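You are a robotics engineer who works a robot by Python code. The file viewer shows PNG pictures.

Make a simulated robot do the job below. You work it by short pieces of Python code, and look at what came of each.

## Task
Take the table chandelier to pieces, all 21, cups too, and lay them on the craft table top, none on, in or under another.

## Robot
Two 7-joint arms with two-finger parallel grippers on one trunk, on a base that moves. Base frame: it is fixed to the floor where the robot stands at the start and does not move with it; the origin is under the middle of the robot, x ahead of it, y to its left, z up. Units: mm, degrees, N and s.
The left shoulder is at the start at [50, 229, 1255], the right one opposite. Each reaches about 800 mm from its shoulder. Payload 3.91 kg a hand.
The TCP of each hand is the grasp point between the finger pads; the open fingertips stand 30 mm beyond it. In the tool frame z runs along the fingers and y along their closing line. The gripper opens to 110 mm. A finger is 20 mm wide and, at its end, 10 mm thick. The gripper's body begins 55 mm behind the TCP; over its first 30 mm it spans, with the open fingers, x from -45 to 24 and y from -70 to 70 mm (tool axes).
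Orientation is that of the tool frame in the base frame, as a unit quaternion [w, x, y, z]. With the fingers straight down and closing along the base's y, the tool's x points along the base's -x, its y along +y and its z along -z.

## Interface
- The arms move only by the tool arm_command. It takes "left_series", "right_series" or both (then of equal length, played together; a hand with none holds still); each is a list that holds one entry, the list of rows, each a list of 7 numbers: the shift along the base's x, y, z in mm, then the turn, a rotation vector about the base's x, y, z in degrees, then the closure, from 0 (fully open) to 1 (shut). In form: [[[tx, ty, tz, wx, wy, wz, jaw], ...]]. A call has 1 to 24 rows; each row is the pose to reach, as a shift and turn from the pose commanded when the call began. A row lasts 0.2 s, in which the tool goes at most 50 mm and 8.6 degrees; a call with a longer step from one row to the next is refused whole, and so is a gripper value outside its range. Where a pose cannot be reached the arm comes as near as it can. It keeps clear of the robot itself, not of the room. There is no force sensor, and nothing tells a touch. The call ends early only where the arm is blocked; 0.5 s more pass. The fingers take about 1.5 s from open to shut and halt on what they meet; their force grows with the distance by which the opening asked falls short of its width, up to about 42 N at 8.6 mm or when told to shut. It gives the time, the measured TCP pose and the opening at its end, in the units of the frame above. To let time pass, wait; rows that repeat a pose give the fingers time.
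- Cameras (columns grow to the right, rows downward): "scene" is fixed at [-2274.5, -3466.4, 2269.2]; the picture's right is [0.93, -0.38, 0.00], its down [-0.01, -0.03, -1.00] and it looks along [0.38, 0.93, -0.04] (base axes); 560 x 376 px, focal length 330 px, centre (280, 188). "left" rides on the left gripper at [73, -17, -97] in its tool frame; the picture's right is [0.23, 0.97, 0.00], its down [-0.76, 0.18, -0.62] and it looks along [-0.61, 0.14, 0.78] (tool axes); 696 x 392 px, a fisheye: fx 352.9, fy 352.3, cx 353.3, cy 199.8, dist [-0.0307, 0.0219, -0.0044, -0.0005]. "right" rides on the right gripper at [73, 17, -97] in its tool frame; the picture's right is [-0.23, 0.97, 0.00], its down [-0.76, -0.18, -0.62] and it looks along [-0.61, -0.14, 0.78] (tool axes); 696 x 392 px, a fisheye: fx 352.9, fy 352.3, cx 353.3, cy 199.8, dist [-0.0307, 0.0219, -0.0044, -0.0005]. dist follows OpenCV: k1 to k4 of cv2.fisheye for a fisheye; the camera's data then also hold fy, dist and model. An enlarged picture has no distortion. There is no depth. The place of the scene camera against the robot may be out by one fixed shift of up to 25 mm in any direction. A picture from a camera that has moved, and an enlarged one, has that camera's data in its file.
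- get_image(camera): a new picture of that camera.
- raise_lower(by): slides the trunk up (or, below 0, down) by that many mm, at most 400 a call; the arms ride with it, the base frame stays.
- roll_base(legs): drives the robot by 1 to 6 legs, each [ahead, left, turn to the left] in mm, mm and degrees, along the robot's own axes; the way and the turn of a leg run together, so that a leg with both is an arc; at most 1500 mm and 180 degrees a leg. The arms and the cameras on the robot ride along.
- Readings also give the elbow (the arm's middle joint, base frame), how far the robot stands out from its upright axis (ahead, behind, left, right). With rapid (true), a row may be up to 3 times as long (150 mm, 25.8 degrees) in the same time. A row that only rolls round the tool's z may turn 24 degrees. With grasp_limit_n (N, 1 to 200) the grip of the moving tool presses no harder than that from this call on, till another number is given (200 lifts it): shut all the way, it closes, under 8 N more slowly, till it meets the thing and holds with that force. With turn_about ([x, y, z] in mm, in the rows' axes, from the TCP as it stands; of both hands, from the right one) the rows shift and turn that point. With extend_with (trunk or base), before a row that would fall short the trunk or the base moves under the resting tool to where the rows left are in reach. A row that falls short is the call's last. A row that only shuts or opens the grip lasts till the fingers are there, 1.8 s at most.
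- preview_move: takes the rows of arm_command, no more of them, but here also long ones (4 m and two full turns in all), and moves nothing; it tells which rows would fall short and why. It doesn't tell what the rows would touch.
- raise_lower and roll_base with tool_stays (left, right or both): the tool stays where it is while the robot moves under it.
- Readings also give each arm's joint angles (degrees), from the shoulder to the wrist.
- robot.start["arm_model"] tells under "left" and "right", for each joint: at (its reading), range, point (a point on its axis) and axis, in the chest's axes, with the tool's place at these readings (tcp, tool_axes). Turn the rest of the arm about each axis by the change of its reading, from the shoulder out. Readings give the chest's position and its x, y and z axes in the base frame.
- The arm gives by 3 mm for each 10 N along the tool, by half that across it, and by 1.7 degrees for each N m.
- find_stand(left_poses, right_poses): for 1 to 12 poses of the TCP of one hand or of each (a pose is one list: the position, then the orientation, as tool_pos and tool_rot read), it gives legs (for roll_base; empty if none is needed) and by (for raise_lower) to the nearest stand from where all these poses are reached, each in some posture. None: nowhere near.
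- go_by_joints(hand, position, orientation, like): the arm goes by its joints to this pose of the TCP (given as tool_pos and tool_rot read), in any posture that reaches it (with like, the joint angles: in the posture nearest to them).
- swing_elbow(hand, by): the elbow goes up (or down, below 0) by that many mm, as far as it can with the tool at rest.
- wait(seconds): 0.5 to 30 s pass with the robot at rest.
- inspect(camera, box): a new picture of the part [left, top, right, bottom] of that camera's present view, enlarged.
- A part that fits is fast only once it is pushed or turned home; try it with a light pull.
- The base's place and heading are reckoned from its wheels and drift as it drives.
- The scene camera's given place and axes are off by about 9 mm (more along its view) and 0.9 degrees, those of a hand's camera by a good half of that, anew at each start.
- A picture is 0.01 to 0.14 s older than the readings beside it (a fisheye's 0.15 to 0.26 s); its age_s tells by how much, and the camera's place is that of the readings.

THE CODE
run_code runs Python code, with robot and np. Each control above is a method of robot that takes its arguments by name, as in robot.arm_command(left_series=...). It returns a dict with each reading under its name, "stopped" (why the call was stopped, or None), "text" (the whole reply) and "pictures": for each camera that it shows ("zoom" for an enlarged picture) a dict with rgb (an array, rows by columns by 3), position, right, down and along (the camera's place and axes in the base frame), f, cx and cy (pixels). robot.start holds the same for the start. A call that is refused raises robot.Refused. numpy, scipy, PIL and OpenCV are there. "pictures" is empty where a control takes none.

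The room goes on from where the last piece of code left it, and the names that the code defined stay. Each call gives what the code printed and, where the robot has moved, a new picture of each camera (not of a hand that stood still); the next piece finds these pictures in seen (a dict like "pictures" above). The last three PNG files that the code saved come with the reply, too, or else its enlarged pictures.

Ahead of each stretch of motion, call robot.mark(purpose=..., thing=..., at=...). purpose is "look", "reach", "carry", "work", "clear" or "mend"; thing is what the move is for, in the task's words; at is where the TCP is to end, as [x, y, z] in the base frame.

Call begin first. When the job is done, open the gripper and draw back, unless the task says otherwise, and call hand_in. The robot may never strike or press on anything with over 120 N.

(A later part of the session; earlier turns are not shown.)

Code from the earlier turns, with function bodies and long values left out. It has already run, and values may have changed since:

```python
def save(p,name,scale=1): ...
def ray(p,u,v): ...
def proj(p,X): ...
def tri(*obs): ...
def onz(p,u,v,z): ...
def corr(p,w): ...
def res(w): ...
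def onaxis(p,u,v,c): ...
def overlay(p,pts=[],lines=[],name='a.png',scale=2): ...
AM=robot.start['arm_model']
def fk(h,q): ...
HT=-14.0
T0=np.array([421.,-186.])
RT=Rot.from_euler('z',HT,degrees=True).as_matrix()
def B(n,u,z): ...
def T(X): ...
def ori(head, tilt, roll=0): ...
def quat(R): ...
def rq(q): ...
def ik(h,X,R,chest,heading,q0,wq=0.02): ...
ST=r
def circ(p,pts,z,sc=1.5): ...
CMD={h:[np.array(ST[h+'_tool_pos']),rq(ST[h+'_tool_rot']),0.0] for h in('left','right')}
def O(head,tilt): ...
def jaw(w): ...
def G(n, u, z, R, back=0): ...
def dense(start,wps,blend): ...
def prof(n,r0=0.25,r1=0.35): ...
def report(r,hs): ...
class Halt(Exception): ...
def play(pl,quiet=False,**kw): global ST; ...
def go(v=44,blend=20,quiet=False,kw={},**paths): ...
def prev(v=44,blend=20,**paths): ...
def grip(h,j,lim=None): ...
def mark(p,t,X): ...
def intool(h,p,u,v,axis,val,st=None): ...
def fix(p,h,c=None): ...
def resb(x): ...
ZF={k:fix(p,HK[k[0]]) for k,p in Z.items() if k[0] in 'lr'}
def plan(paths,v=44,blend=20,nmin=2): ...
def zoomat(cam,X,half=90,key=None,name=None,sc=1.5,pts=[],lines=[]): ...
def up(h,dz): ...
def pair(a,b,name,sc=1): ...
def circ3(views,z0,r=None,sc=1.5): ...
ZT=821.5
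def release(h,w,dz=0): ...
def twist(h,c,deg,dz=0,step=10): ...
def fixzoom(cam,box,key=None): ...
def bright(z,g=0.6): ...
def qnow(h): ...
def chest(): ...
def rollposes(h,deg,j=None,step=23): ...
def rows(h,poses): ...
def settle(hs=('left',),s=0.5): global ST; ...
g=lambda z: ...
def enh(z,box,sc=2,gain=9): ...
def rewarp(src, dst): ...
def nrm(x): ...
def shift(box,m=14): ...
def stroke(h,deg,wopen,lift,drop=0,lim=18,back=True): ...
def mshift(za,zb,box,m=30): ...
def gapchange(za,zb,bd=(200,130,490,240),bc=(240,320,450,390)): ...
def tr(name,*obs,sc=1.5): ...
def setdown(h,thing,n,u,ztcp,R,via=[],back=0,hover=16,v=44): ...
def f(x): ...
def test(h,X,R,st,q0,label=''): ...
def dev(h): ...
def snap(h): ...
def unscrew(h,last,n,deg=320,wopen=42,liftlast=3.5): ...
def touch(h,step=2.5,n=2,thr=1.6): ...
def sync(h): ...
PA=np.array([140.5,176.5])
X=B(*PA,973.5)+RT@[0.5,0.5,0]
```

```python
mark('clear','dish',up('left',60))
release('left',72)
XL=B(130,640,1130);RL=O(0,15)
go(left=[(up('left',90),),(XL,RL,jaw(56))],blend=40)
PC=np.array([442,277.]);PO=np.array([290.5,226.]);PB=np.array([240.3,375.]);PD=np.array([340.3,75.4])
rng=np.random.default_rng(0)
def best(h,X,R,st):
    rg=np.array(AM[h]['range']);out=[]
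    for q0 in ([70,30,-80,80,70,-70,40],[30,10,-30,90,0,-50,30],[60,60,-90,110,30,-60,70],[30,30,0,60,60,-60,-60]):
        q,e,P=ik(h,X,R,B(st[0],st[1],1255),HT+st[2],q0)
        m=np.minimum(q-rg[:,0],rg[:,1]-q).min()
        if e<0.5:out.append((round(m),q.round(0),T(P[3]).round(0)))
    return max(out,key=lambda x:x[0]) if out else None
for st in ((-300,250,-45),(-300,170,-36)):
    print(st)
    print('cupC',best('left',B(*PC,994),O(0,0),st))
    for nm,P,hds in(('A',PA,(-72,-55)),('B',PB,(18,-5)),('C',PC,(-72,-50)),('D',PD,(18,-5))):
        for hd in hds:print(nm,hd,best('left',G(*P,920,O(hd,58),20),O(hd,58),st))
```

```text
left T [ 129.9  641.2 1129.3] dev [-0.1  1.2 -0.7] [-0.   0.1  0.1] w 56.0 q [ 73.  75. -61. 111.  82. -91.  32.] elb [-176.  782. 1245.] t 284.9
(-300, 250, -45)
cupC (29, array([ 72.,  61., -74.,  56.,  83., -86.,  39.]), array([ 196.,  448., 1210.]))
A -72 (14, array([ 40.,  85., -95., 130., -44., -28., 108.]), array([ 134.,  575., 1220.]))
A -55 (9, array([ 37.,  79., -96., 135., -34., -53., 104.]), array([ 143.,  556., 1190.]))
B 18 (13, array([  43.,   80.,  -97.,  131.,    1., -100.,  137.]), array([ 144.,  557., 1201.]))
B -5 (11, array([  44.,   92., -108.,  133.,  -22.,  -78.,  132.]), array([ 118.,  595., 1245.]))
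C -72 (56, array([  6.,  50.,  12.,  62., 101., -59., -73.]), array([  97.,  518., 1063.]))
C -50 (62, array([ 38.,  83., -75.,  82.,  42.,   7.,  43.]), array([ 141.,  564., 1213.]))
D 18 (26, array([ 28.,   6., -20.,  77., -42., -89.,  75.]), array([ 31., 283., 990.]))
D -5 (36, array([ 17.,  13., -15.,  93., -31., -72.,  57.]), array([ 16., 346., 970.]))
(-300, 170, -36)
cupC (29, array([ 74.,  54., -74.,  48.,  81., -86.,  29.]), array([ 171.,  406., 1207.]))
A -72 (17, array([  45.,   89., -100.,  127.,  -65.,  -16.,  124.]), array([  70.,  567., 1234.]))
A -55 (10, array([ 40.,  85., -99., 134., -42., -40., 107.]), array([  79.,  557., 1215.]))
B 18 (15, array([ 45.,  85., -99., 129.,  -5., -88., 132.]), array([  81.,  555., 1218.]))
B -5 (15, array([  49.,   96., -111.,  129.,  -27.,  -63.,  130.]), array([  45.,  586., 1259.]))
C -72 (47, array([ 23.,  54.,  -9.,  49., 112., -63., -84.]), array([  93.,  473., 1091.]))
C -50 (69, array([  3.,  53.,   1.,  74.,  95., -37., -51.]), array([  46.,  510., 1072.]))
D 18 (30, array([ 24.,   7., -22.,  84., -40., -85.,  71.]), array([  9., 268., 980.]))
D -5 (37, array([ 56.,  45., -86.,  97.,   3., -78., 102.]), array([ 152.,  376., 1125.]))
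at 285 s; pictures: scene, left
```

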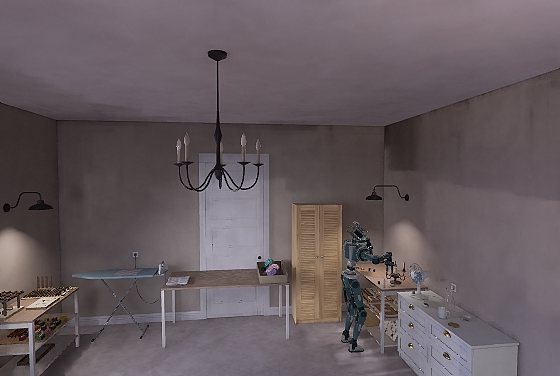

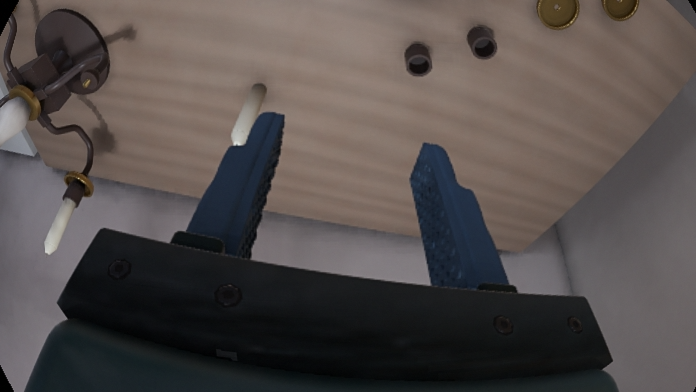

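```python
q=qnow('left')
for hd in(-10,-25,-45): q=test('left',CMD['left'][0],CMD['left'][1],(-295,250,hd),q)
assert True
mark('reach','candle',CMD['left'][0])
r=robot.roll_base(legs=[[0,0,-48]],tool_stays='left');ST=r;print(r['text'])
print(T(r['chest position']))
```

```text
[ 74. 100. -64. 120.  90. -84.  31.] err 0.0 margin 24 (j4) elb [-184.  776. 1273.]
               [ 80. 128. -73. 125.  94. -80.  24.] err 0.0 margin 19 (j4) elb [-201.  741. 1291.]
               [ 113.  145.  -75.  118.   82. -113.   12.] err 40.4 margin 2 (j6) elb [-121.  673. 1166.]
time: 290.1
left_tool_pos: [698.0, 410.2, 1130.0]
left_tool_rot: [0.131, 0.117, 0.984, -0.017]
left_width: 56.0
left_joint angles: [78.2, 140.5, -76.8, 126.1, 96.1, -74.7, 18.3]
left_elbow: [382.8, 560.1, 1313.5]
right_tool_pos: [154.3, -361.1, 1099.5]
right_tool_rot: [0.042, 0.24, 0.97, -0.012]
right_width: 60.4
right_joint angles: [78.7, 94.9, -73.5, 130.5, -87.8, 88.7, -161.1]
right_elbow: [-153.2, -287.8, 1270.2]
trunk travel left (down, up): [-483.0, 20.0]
robot x, y, heading: [195.5, 128.1, -44.7]
stands out: [357.0, 295.0, 608.0, 602.0]
chest position: [194.9, 128.8, 1262.4]
chest axes: [[0.7115, -0.7027, 0.0], [0.7027, 0.7115, 0.0001], [-0.0001, 0.0, 1.0]]
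cut short: leg 1
[-295.5  250.8 1262.4]
at 290 s; pictures: scene, right, left
```

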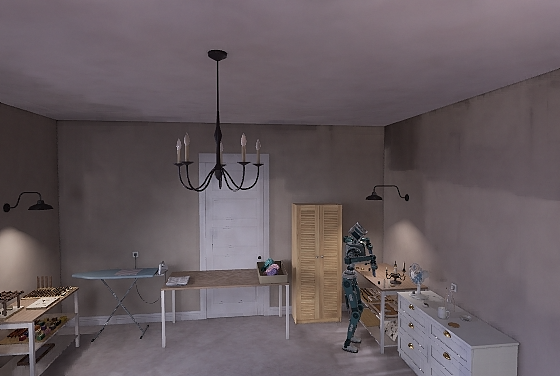

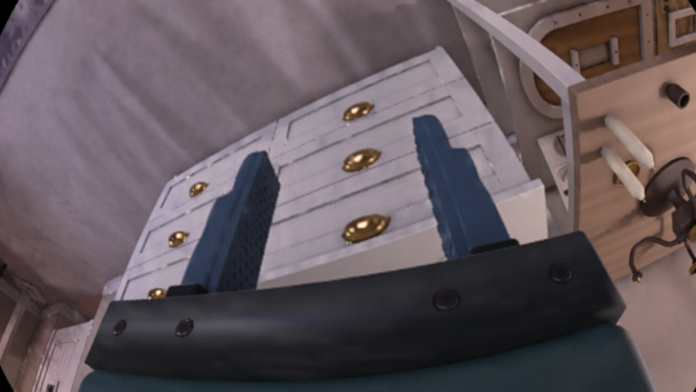

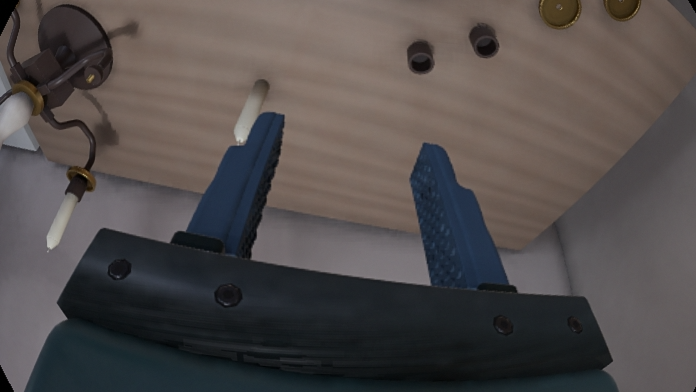

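```python
RC=O(-20,15);X=G(*PC,1040,RC,90)
mark('reach','candle',X)
r=robot.roll_base(legs=[[0,0,-14]]);ST=r;print(r['text'])
assert not r['stopped']
sync('left');sync('right');print(T(CMD['left'][0]),T(r['chest position']))
prev(left=[(B(350,400,1135),RC),(X,)])
```

```text
time: 291.5
left_tool_pos: [752.0, 279.6, 1128.3]
left_tool_rot: [0.127, 0.236, 0.963, -0.033]
left_width: 56.0
left_joint angles: [78.1, 140.4, -76.7, 126.1, 96.1, -74.7, 18.4]
left_elbow: [482.5, 504.8, 1311.4]
right_tool_pos: [36.1, -336.4, 1099.7]
right_tool_rot: [0.04, 0.356, 0.933, -0.018]
right_width: 60.4
right_joint angles: [78.7, 94.9, -73.5, 130.5, -87.8, 88.7, -161.1]
right_elbow: [-245.7, -192.3, 1268.6]
trunk travel left (down, up): [-483.0, 20.0]
robot x, y, heading: [195.8, 127.9, -58.8]
stands out: [357.0, 295.0, 608.0, 602.0]
chest position: [195.1, 128.9, 1262.4]
chest axes: [[0.5188, -0.8549, 0.0], [0.8549, 0.5188, -0.0002], [0.0001, 0.0001, 1.0]]
[ 208.5  531.8 1128.3] [-295.4  250.9 1262.4]
10 every row is in reach
at 291 s; pictures: scene, right, left
```

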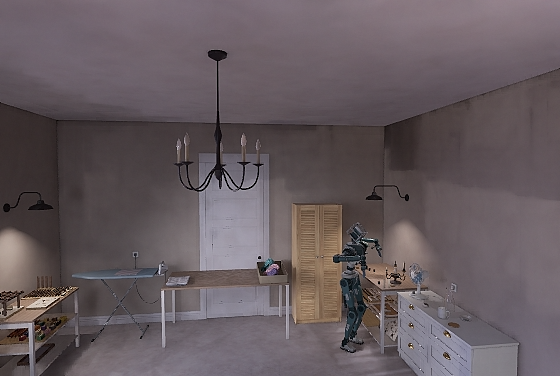

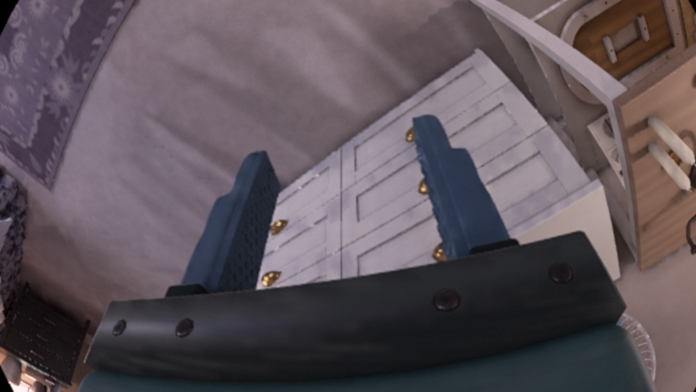

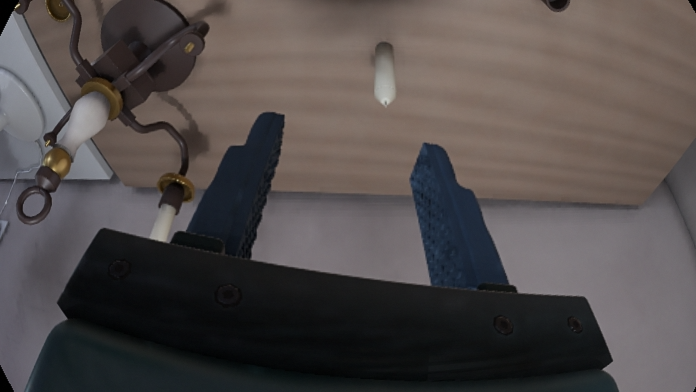

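```python
settle()
zoomat('left',B(300,260,960),125,'l51','a.png',pts=[B(*PB,960),B(*PC,985.5),B(*PO,1112),B(*PD,960),B(*PA,960),B(*PO,940)])
zoomat('left',B(325,543,870),60,'l52','b.png',pts=[B(324.5,543,821.5),B(324.5,543,926.5)])
```

```text
left T [ 208.4  531.5 1128.4] dev [-0.1 -0.3  0.1] [ 0.  -0.1  0. ] w 56.0 q [ 78. 140. -77. 126.  96. -75.  18.] elb [-107.  685. 1311.] t 292.0
at 292 s; pictures: scene, a.png, b.png
```

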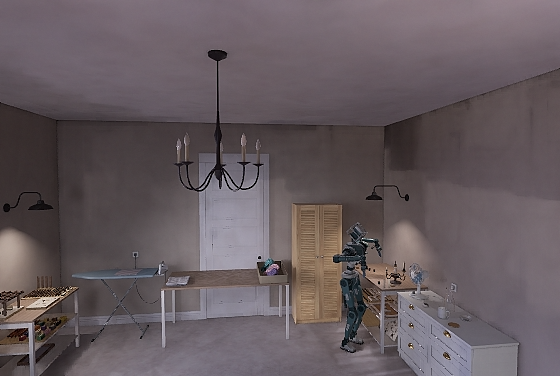

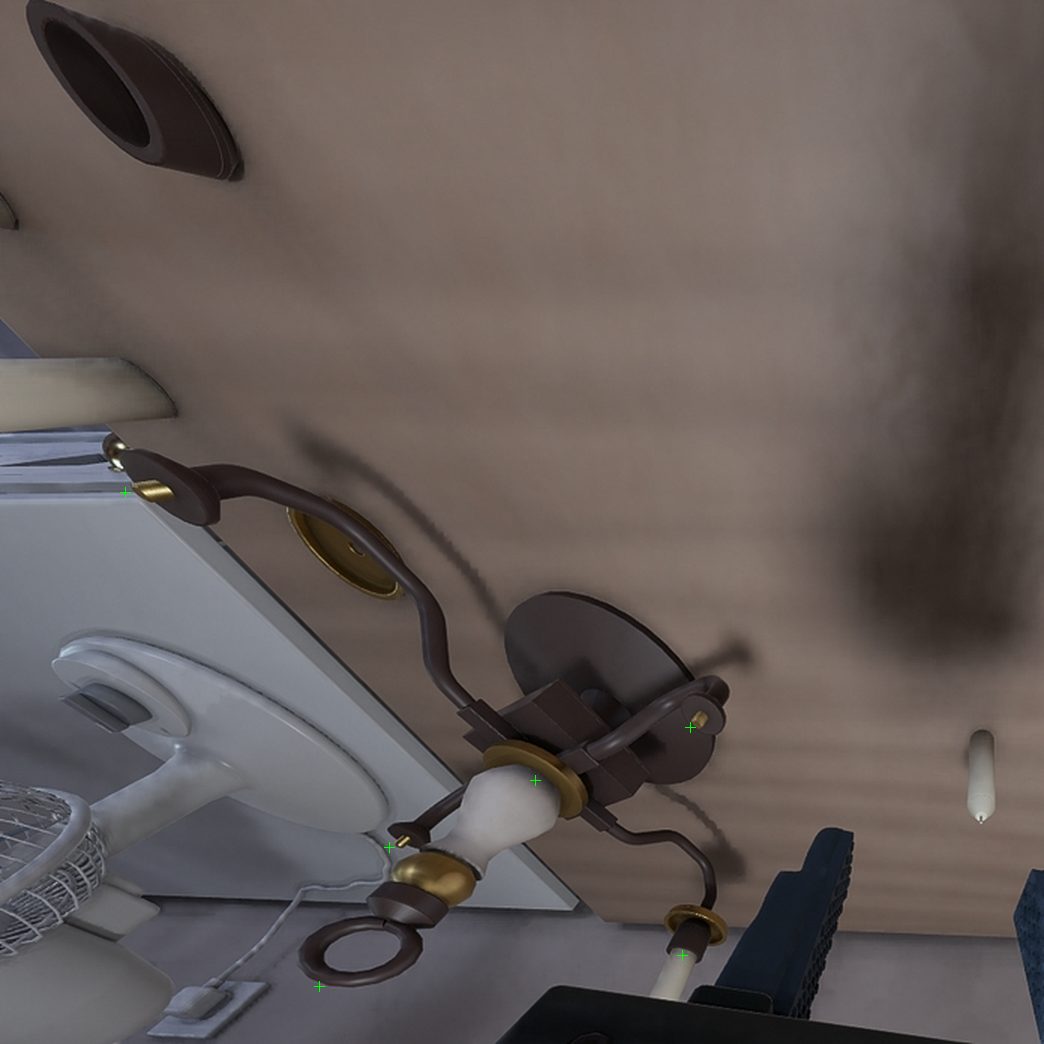

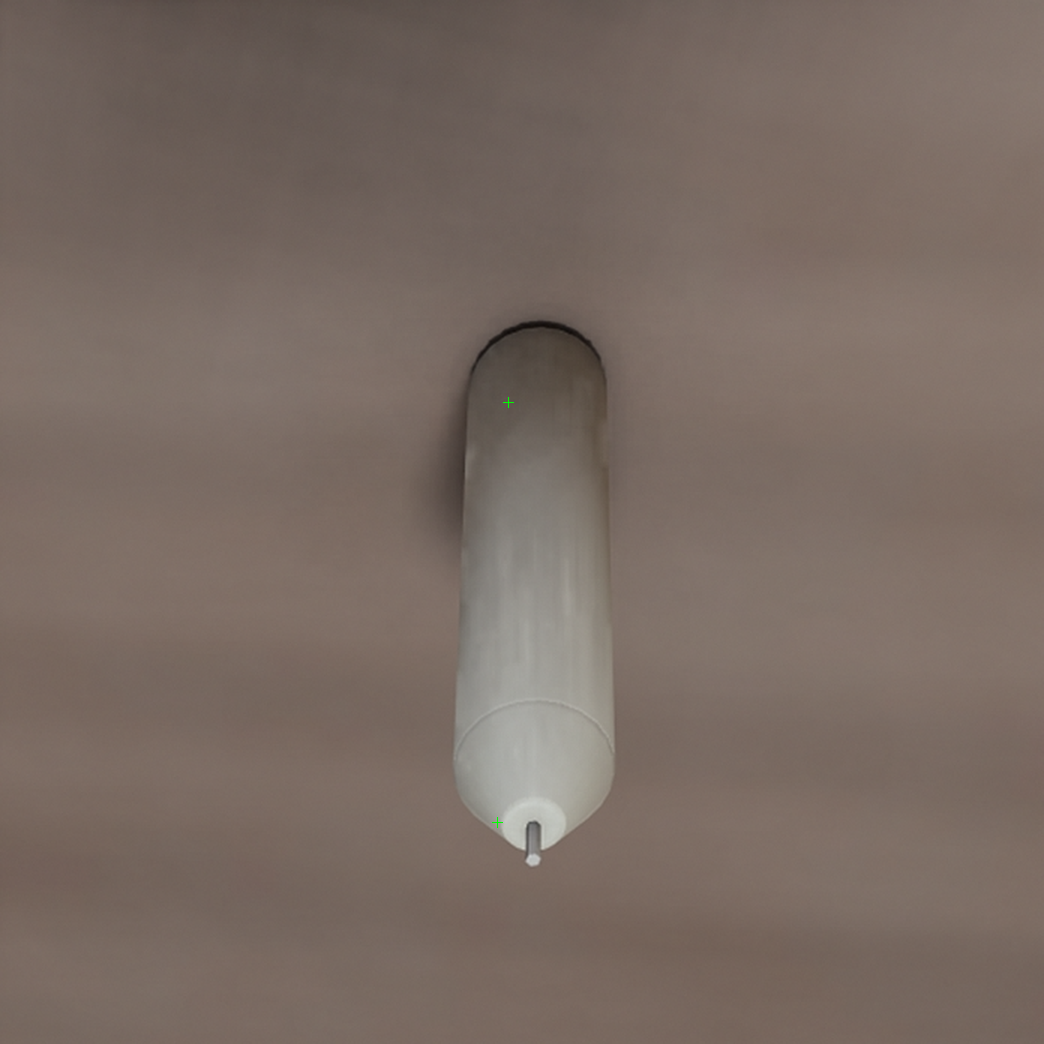

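```python
for nm,k,u,v,z,P in(('candleB','l52',533,823,926.5,[324.5,543]),('studB','l51',696,724,960,PB),('studA','l51',138,491,960,PA),('studD','l51',399,843,960,PD),('cupC','l51',685,951,985.5,PC)):
    print(nm,T(onz(ZF[k],u/1.5,v/1.5,z))[:2]-P)
T0=T0+(RT@[-0.5,4,0])[:2]
RC=O(-30,15);X=G(*PC,1040,RC,85)
mark('reach','candle',X)
go(left=[(B(350,400,1135),RC),(X,)],blend=30)
settle()
zoomat('left',B(*PC,1025),110,'l53','a.png',pts=[B(*PC,1070),B(*PC,985.5)])
```

```text
candleB [-0.   4.7]
studB [-2.1  4.6]
studA [-0.3  6.5]
studD [-5.5 14. ]
cupC [-7.5  6.5]
left T [ 421.   287.1 1124.3] dev [-2.  -0.9  2.2] [ 0.2 -0.3 -0. ] w 56.0 q [ 72.  76. -60.  83.  79. -88.  19.] elb [ 173.  523. 1247.] t 294.4
left T [ 420.8  287.2 1124.1] dev [-2.1 -0.8  2. ] [ 0.1 -0.  -0.2] w 56.0 q [ 72.  77. -60.  83.  79. -88.  19.] elb [ 177.  522. 1246.] t 294.9
at 295 s; pictures: scene, left, a.png
```

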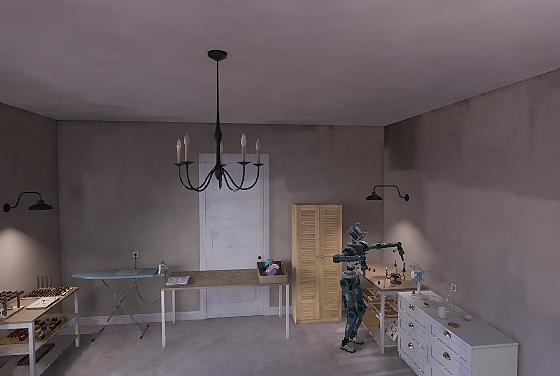

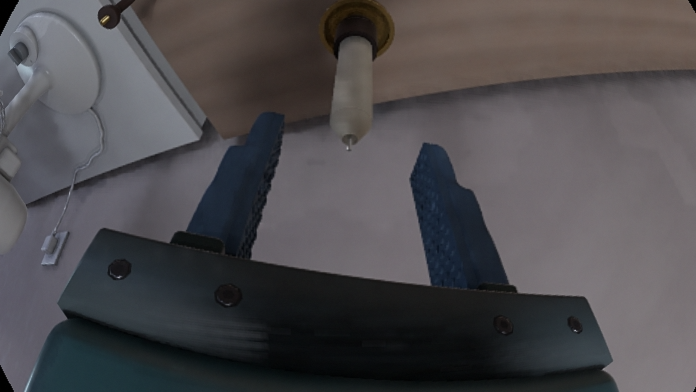

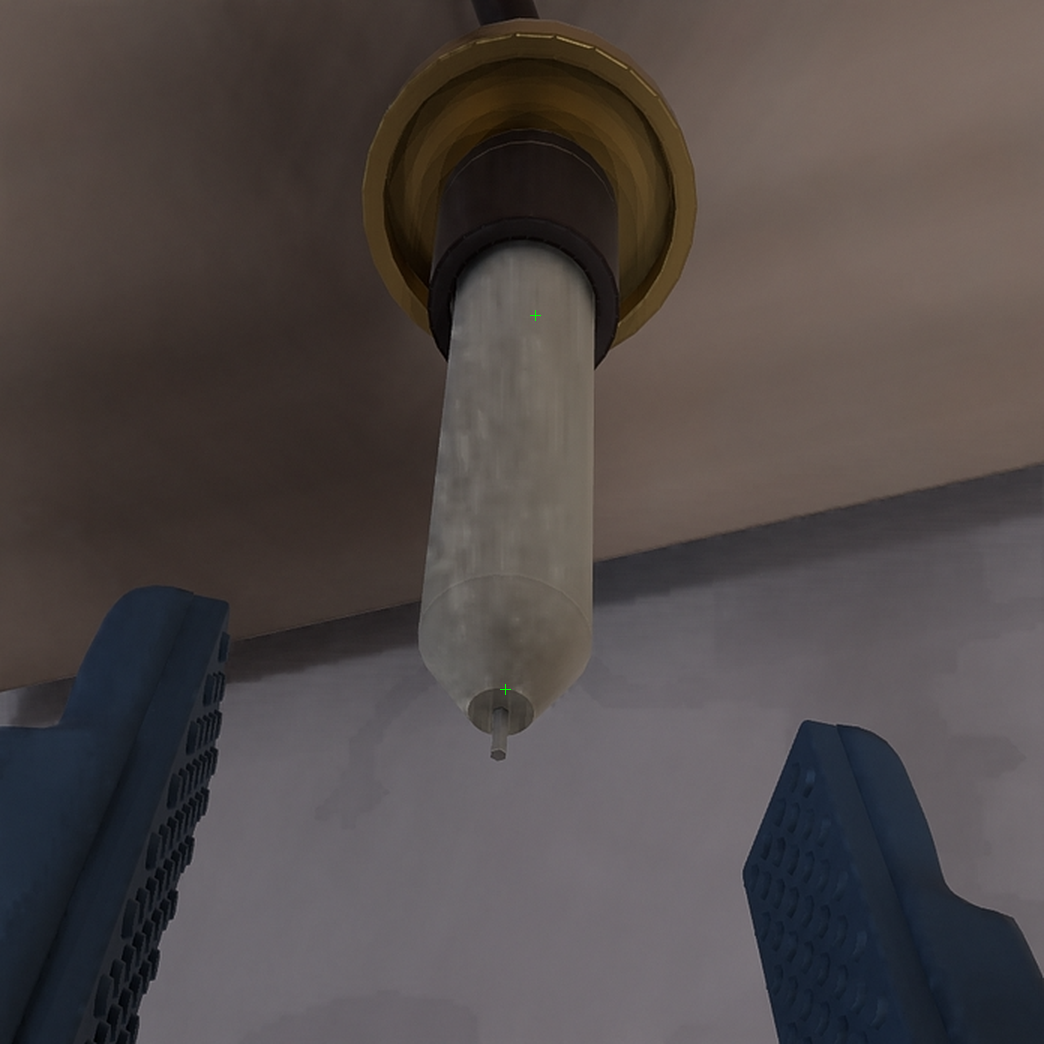

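```python
pts=[(428,300),(455,245),(530,217),(595,248),(619,310),(598,365),(443,355)]
c=circ3({'l53':pts},985.5,14.8);c2=circ(ZF['l53'],pts,985.5)[0];tp=T(onz(ZF['l53'],501/1.5,712/1.5,1070));print(c,c2,tp)
PC=c2[:2].copy();Pc=0.5*PC+0.5*tp[:2]
X=G(*Pc,1040,RC,10)-dev('left')*0.6
mark('reach','candle',X)
go(left=[(X,)],v=30)
grip('left',1.0,15)
assert 19<ST['left_width']<23
zt=ST['left_tool_pos'][2]-965+ZT-2
mark('carry','candle',up('left',42))
go(left=[(up('left',42),)],v=16)
assert abs(dev('left')[2])<3.5
zoomat('left',B(*PC,1005),110,'l54','a.png')
setdown('left','candle',395,592,zt,O(-10,15),via=[(B(420,420,1085),)],back=10)
assert ST['left_width']>19
zoomat('left',B(395,592,860),130,'l55','b.png')
```

```text
(array([441. , 275.3, 985.4,  14.8]), np.float64(0.2)) [441.  275.3 985.5  14.8] [ 445.4  275.3 1070. ]
left T [ 444.2  276.2 1050.5] dev [ 2.  -0.9  2. ] [ 0.2 -0.  -0. ] w 56.0 q [ 70.  73. -68.  76.  79. -77.  17.] elb [ 180.  508. 1231.] t 296.1
left T [ 442.4  277.2 1050.7] dev [0.2 0.1 2.2] [-0.2  0.  -0.3] w 21.3 q [ 69.  73. -67.  77.  80. -77.  17.] elb [ 180.  508. 1228.] t 299.3
left T [ 442.5  275.6 1092.1] dev [ 0.3 -1.4  1.6] [-0.2  0.  -0.3] w 21.3 q [ 73.  73. -65.  77.  79. -83.  17.] elb [ 183.  505. 1235.] t 300.3
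left T [391.9 591.7 906.2] dev [-0.5 -0.8  1. ] [ 0.1  0.1 -0.4] w 21.3 q [  55.   98. -100.   69.  117.  -36.   -6.] elb [ 106.  609. 1269.] t 304.4
at 304 s; pictures: scene, left, a.png, b.png
```

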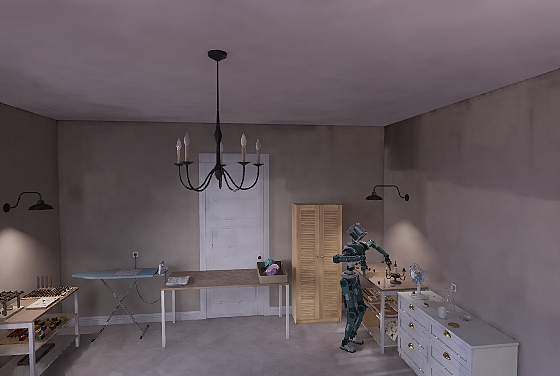

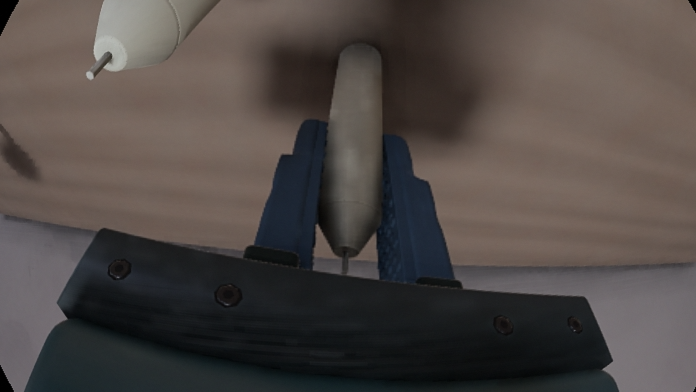

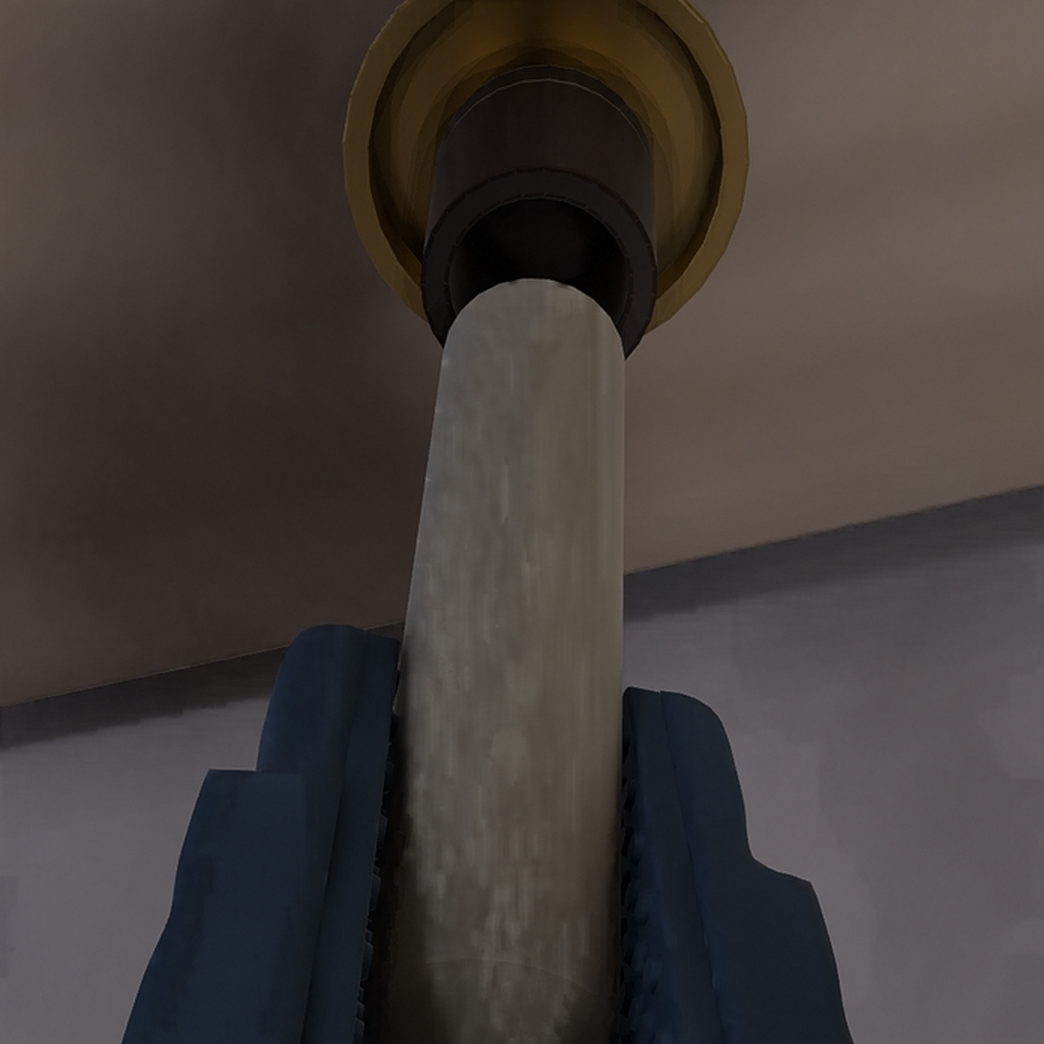

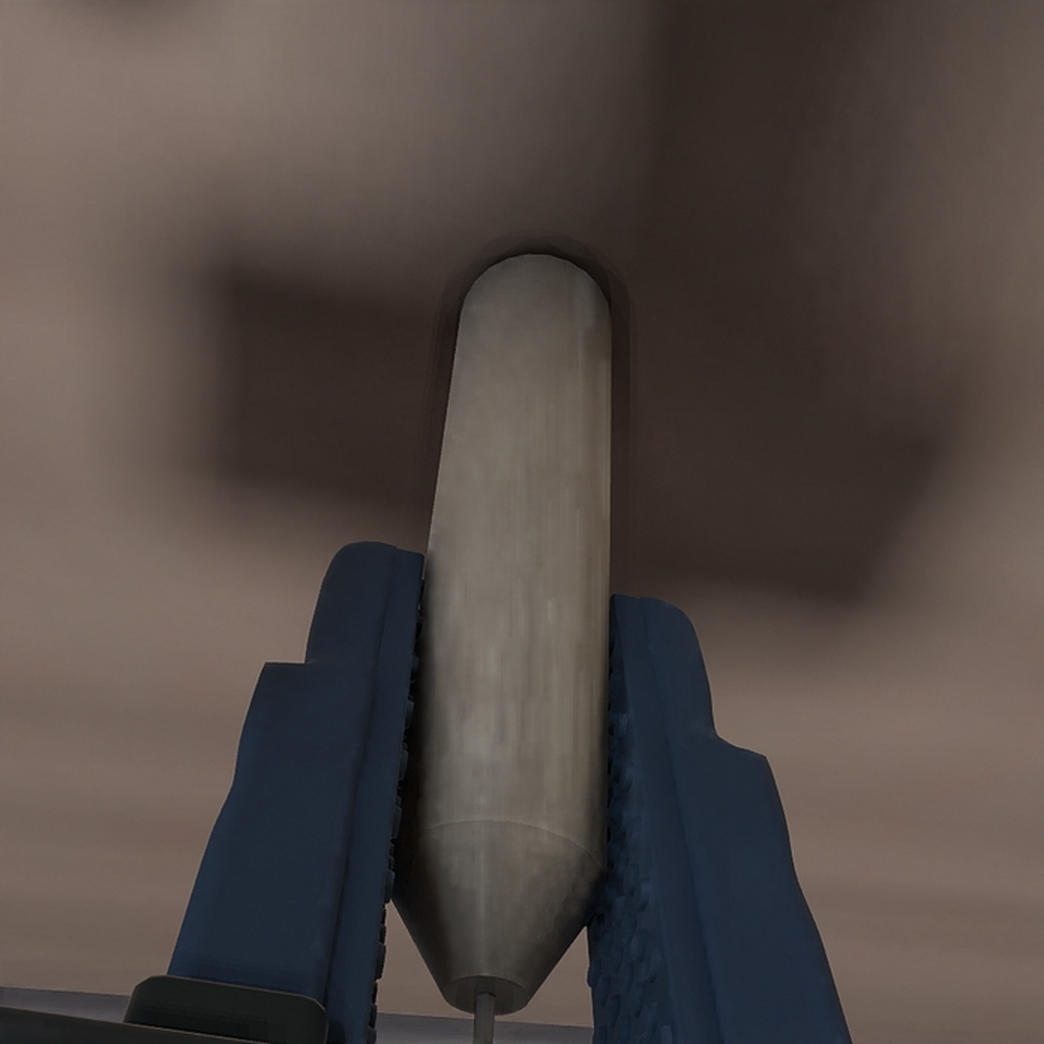

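```python
touch('left',2,1,1.8)
q,e,P=ik('left',B(*PC,993),O(0,0),*chest(),np.array([72,61,-74,56,83,-86,39]));print(q,e)
h0=-(158+q[6]);print(h0)
mark('clear','candle',up('left',100))
release('left',50)
X=B(*PC,1030)
path=[(up('left',100),),(B(415,440,1040),O(h0/2,4)),(X,O(h0,0))]
prev(left=path+[(X-[0,0,38],)],blend=25)
mark('reach','cup',X)
go(left=path,blend=25,quiet=True)
settle()
zoomat('left',B(*PC,975),100,'l56','a.png',pts=[B(*PC,985.5)])
```

```text
left T [391.6 591.6 906.1] dev [-0.8 -0.8  2.9] [ 0.1  0.1 -0.4] w 21.3 q [  55.   98. -100.   69.  117.  -36.   -6.] elb [ 106.  609. 1269.] t 304.7
[ 71.1  62.3 -74.   57.8  83.1 -84.7  39.5] 0.0007596317738025044
-197.53197036693544
37 every row is in reach
left T [ 440.8  275.3 1030.3] dev [-0.2 -0.   0.3] [-0.1  0.2 -0.2] w 50.2 q [  74.   63.  -71.   59.   82.  -90. -158.] elb [ 199.  455. 1223.] t 314.2
at 314 s; pictures: scene, left, a.png
```

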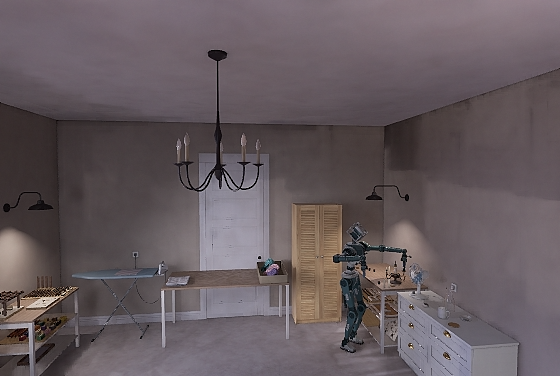

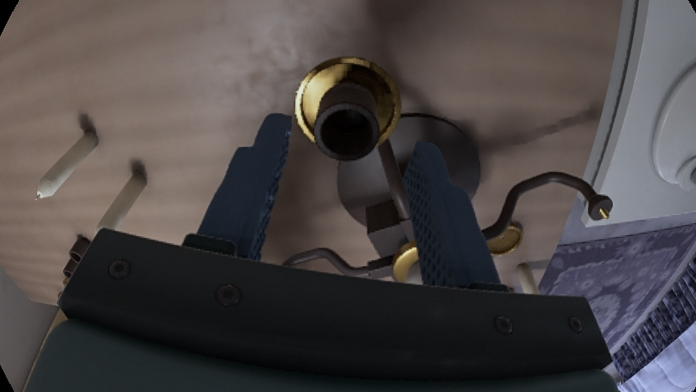

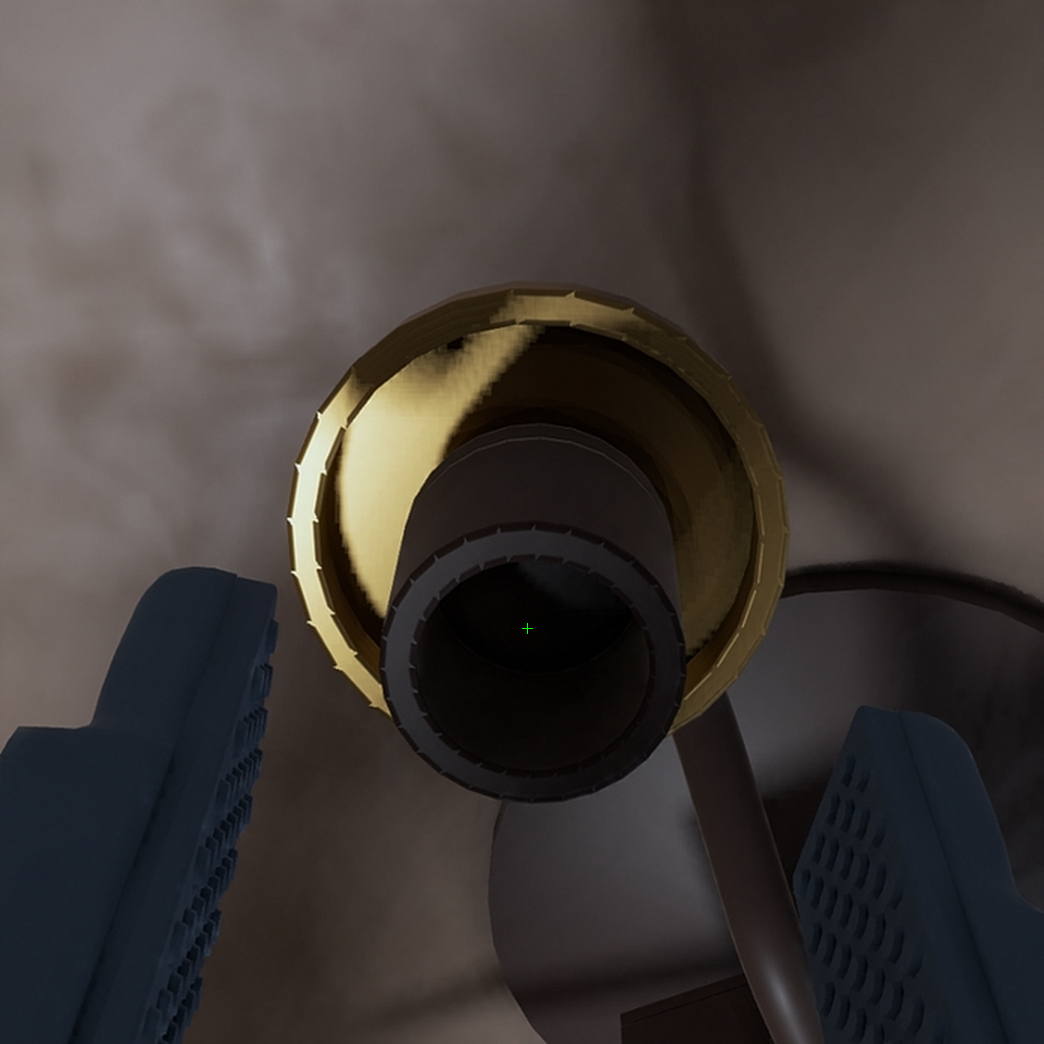

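```python
pts=[(381,665),(410,580),(500,527),(605,538),(660,588),(686,680),(640,765),(535,803),(430,770)]
c=circ3({'l56':pts},985.5,14.8);c2=circ(ZF['l56'],pts,985.5)[0];print(c,c2)
PC=(PC+c2[:2])/2+[0.8,0]
X=B(*PC,992.5)-dev('left')*[0.7,0.7,0]
mark('reach','cup',X)
go(left=[(X,)],v=22)
mark('work','cup',X+[0,0,7])
grip('left',1.0,18)
assert 27<ST['left_width']<32
def stroke(h,deg,wopen,lift,drop=0,lim=18,back=True):
    if back:
        d=dev(h)*[0.6,0.6,0]
        play({h:[[CMD[h][0]+d+[0,0,-drop],CMD[h][1],jaw(wopen)]]},quiet=True)
        play({h:rollposes(h,-deg)},quiet=True)
        play({h:[[CMD[h][0],CMD[h][1],1.0]]},quiet=True,grasp_limit_n=lim)
    if lift: play({h:[[up(h,lift),CMD[h][1],1.0]]},quiet=True)
    play({h:rollposes(h,deg)})
s0_=snap('left')
play({'left':rollposes('left',320)})
s1_=snap('left');pair(bright(s0_),bright(s1_),'b.png')
last,gc=unscrew('left',s1_,4)
```

```text
(array([438.3, 275. , 989.3,  14.8]), np.float64(0.3)) [436.3 275.3 985.5  15.2]
left T [438.1 276.1 992.9] dev [-1.4  0.8  0.4] [-0.1  0.2 -0.2] w 50.2 q [  69.   62.  -71.   58.   82.  -85. -158.] elb [ 197.  449. 1212.] t 314.9
left T [439.7 275.5 992.9] dev [0.2 0.1 0.4] [-0.1  0.2 -0.3] w 29.4 q [  69.   62.  -71.   58.   82.  -85. -158.] elb [ 197.  449. 1212.] t 316.6
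left T [439.2 277.3 994.5] dev [-0.4  2.   2. ] [0.1 0.3 0.1] w 29.7 q [ 65.  61. -63.  58.  78. -88. 162.] elb [ 196.  453. 1203.] t 320.2
left T [440.8 278.2 995.5] dev [1.5 1.7 2.1] [-0.1  0.7 -0.2] w 29.8 q [ 66.  61. -64.  58.  79. -88. 161.] elb [ 196.  451. 1201.] t 329.3
gap (3, 0.93, 0.92)
left T [439.6 276.7 997.4] dev [-0.6 -0.8  3.1] [-0.1  0.8 -0.1] w 29.1 q [ 66.  61. -63.  57.  78. -89. 161.] elb [ 196.  449. 1202.] t 338.3
gap (2, 0.91, 0.94)
left T [441.2 274.8 997.2] dev [ 1.4 -2.2  2. ] [-0.2  0.4  0. ] w 29.5 q [ 67.  61. -65.  58.  79. -88. 161.] elb [ 199.  452. 1204.] t 347.5
gap (5, 0.94, 0.98)
left T [ 441.5  275.6 1002.2] dev [ 0.8 -0.1  2.6] [-0.2  0.2 -0.1] w 29.3 q [ 67.  61. -65.  58.  79. -88. 162.] elb [ 197.  450. 1208.] t 357.0
gap (13, 0.91, 0.67)
at 357 s; pictures: scene, left, b.png, a.png
```

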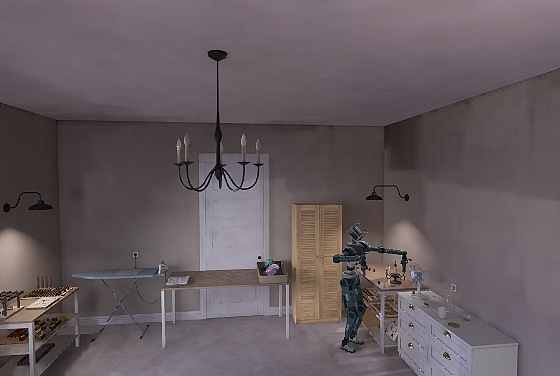

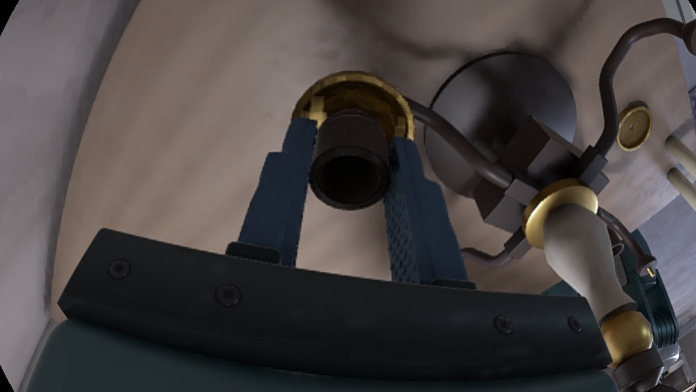

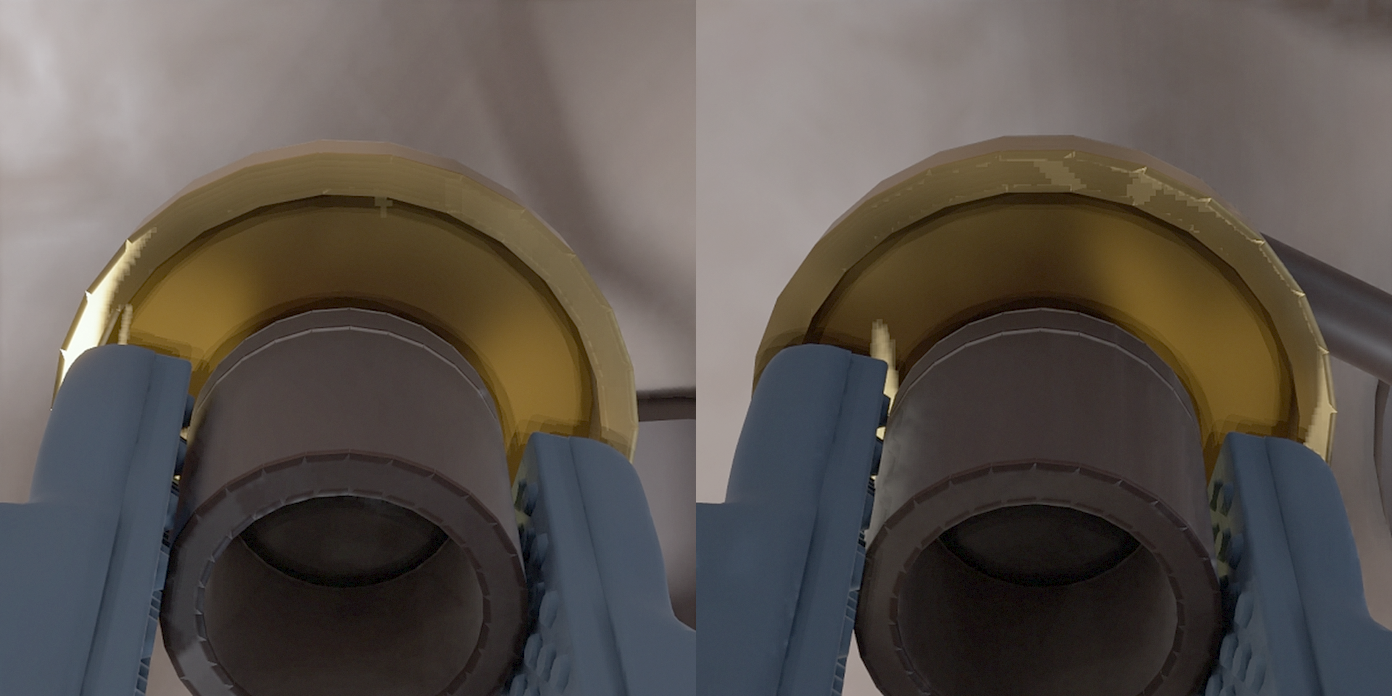

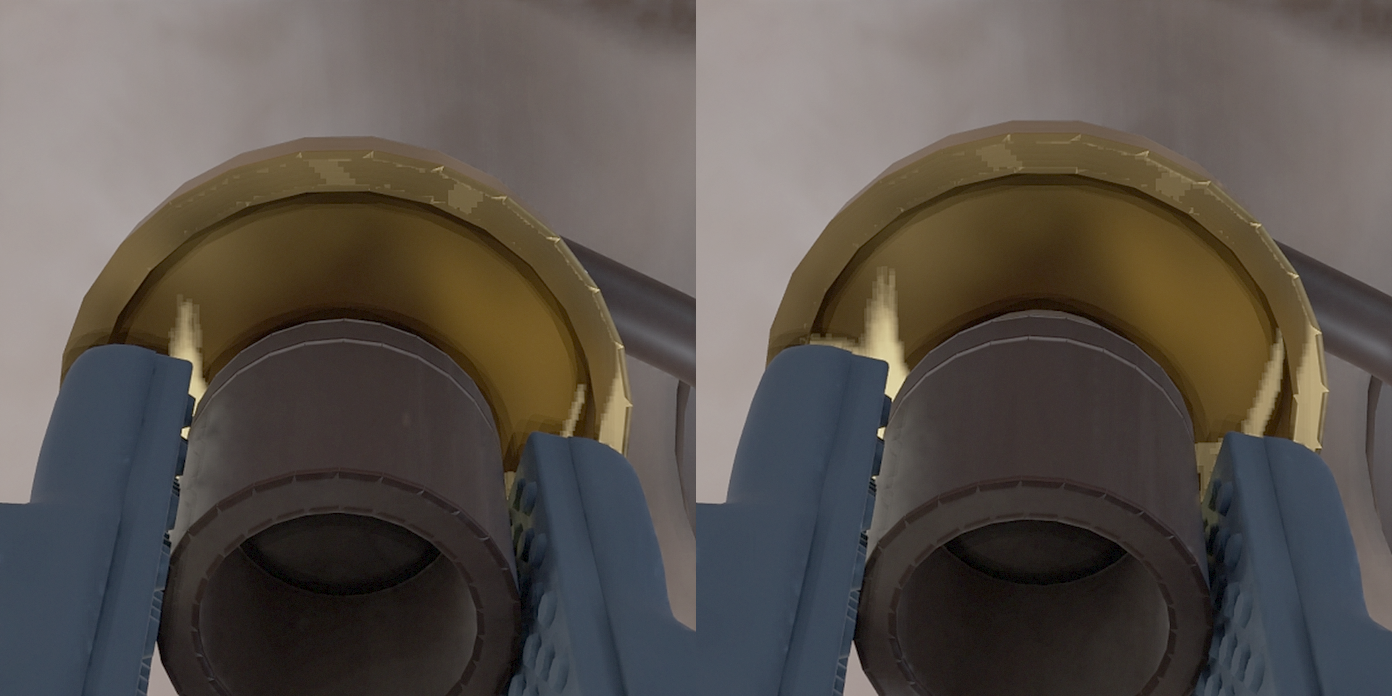

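```python
PC=np.array([440.5,276.])
mark('carry','cup',up('left',8))
go(left=[(up('left',8),)],v=6)
assert dev('left')[2]>-1.0 and ST['left_width']>27
setdown('left','cup',300,668,861,O(5,0),via=[(up('left',25),),(B(370,480,1030),O(60,0)),(B(300,668,1010),O(5,0))])
assert ST['left_width']>27
touch('left',2.5,2,2.0)
zoomat('left',B(300,668,840),130,'l57','a.png')
```

```text
left T [ 441.6  274.8 1009.1] dev [ 0.9 -0.9  1.5] [-0.2  0.2 -0.1] w 29.2 q [ 68.  62. -65.  59.  78. -89. 162.] elb [ 198.  450. 1207.] t 357.9
left T [301.1 668.5 864.3] dev [1.1 0.5 3.3] [-0.2 -0.3  0.2] w 29.2 q [  67.  100. -125.   64.  130.  -42.   -5.] elb [  94.  618. 1264.] t 364.5
at 365 s; pictures: scene, left, a.png
```

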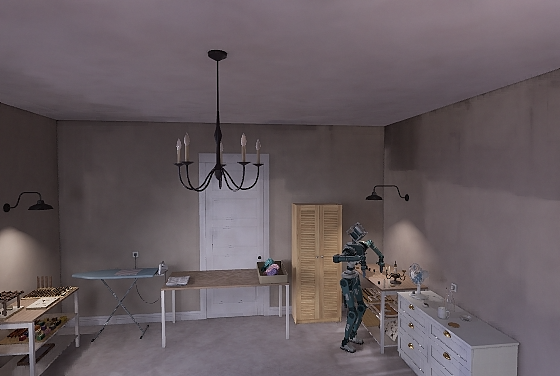

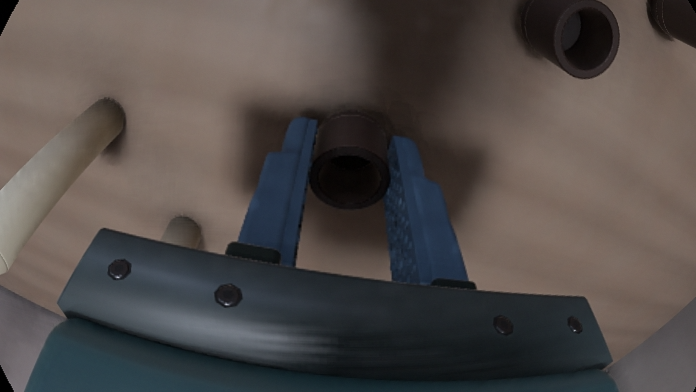

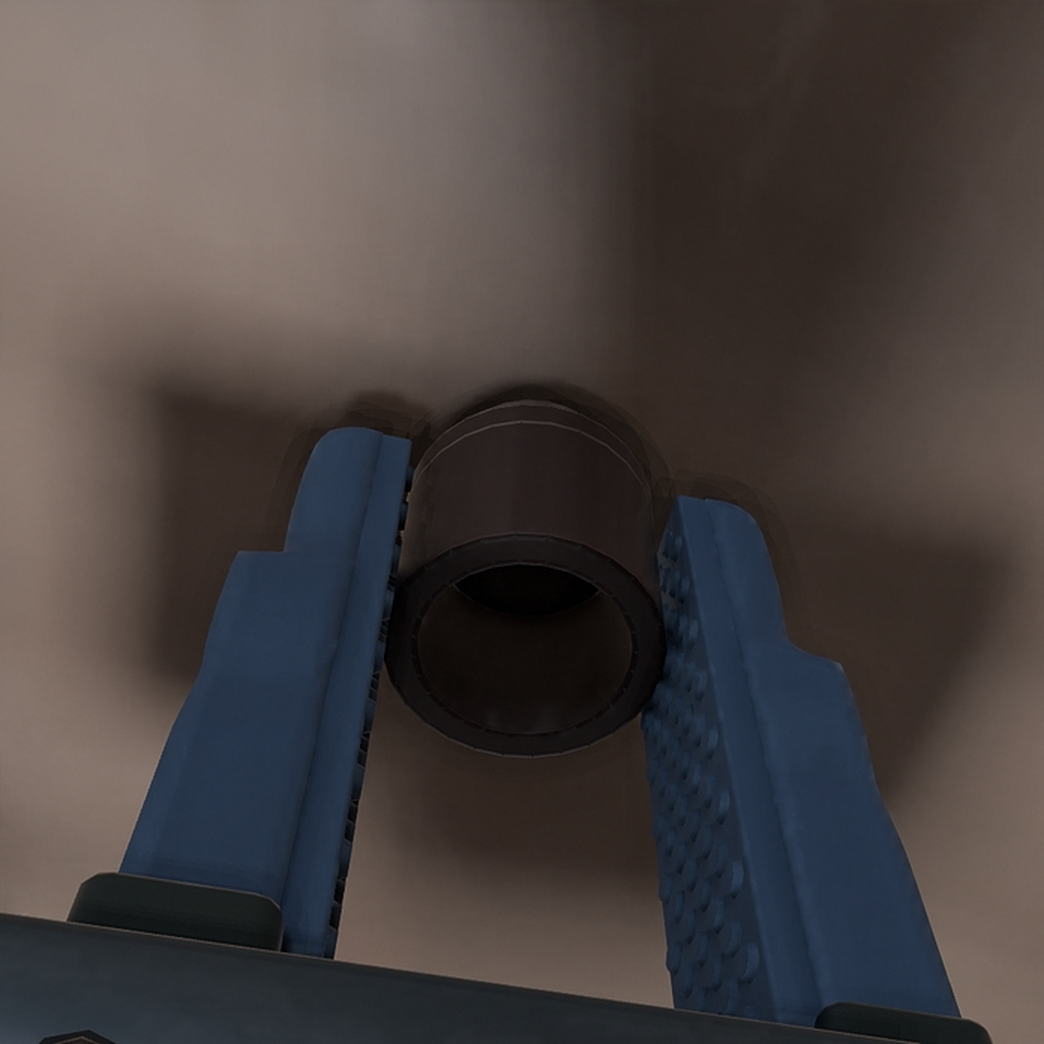

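```python
mark('clear','cup',up('left',140))
release('left',76)
X=B(*PC,973)+RT@[0.5,0,0]
mark('reach','dish',X)
go(left=[(up('left',150),),(B(380,450,1025),O(-10,0)),(X+[0,0,45],),(X,)],blend=25,quiet=True)
settle()
zoomat('left',B(*PC,955),100,'l58','a.png',pts=[B(*PC,958)])
```

```text
left T [441.8 274.1 973.7] dev [ 0.8 -1.9  0.7] [ 0.2 -0.1 -0. ] w 75.6 q [ 66.  60. -69.  56.  80. -84.  29.] elb [ 197.  447. 1200.] t 370.2
at 370 s; pictures: scene, left, a.png
```

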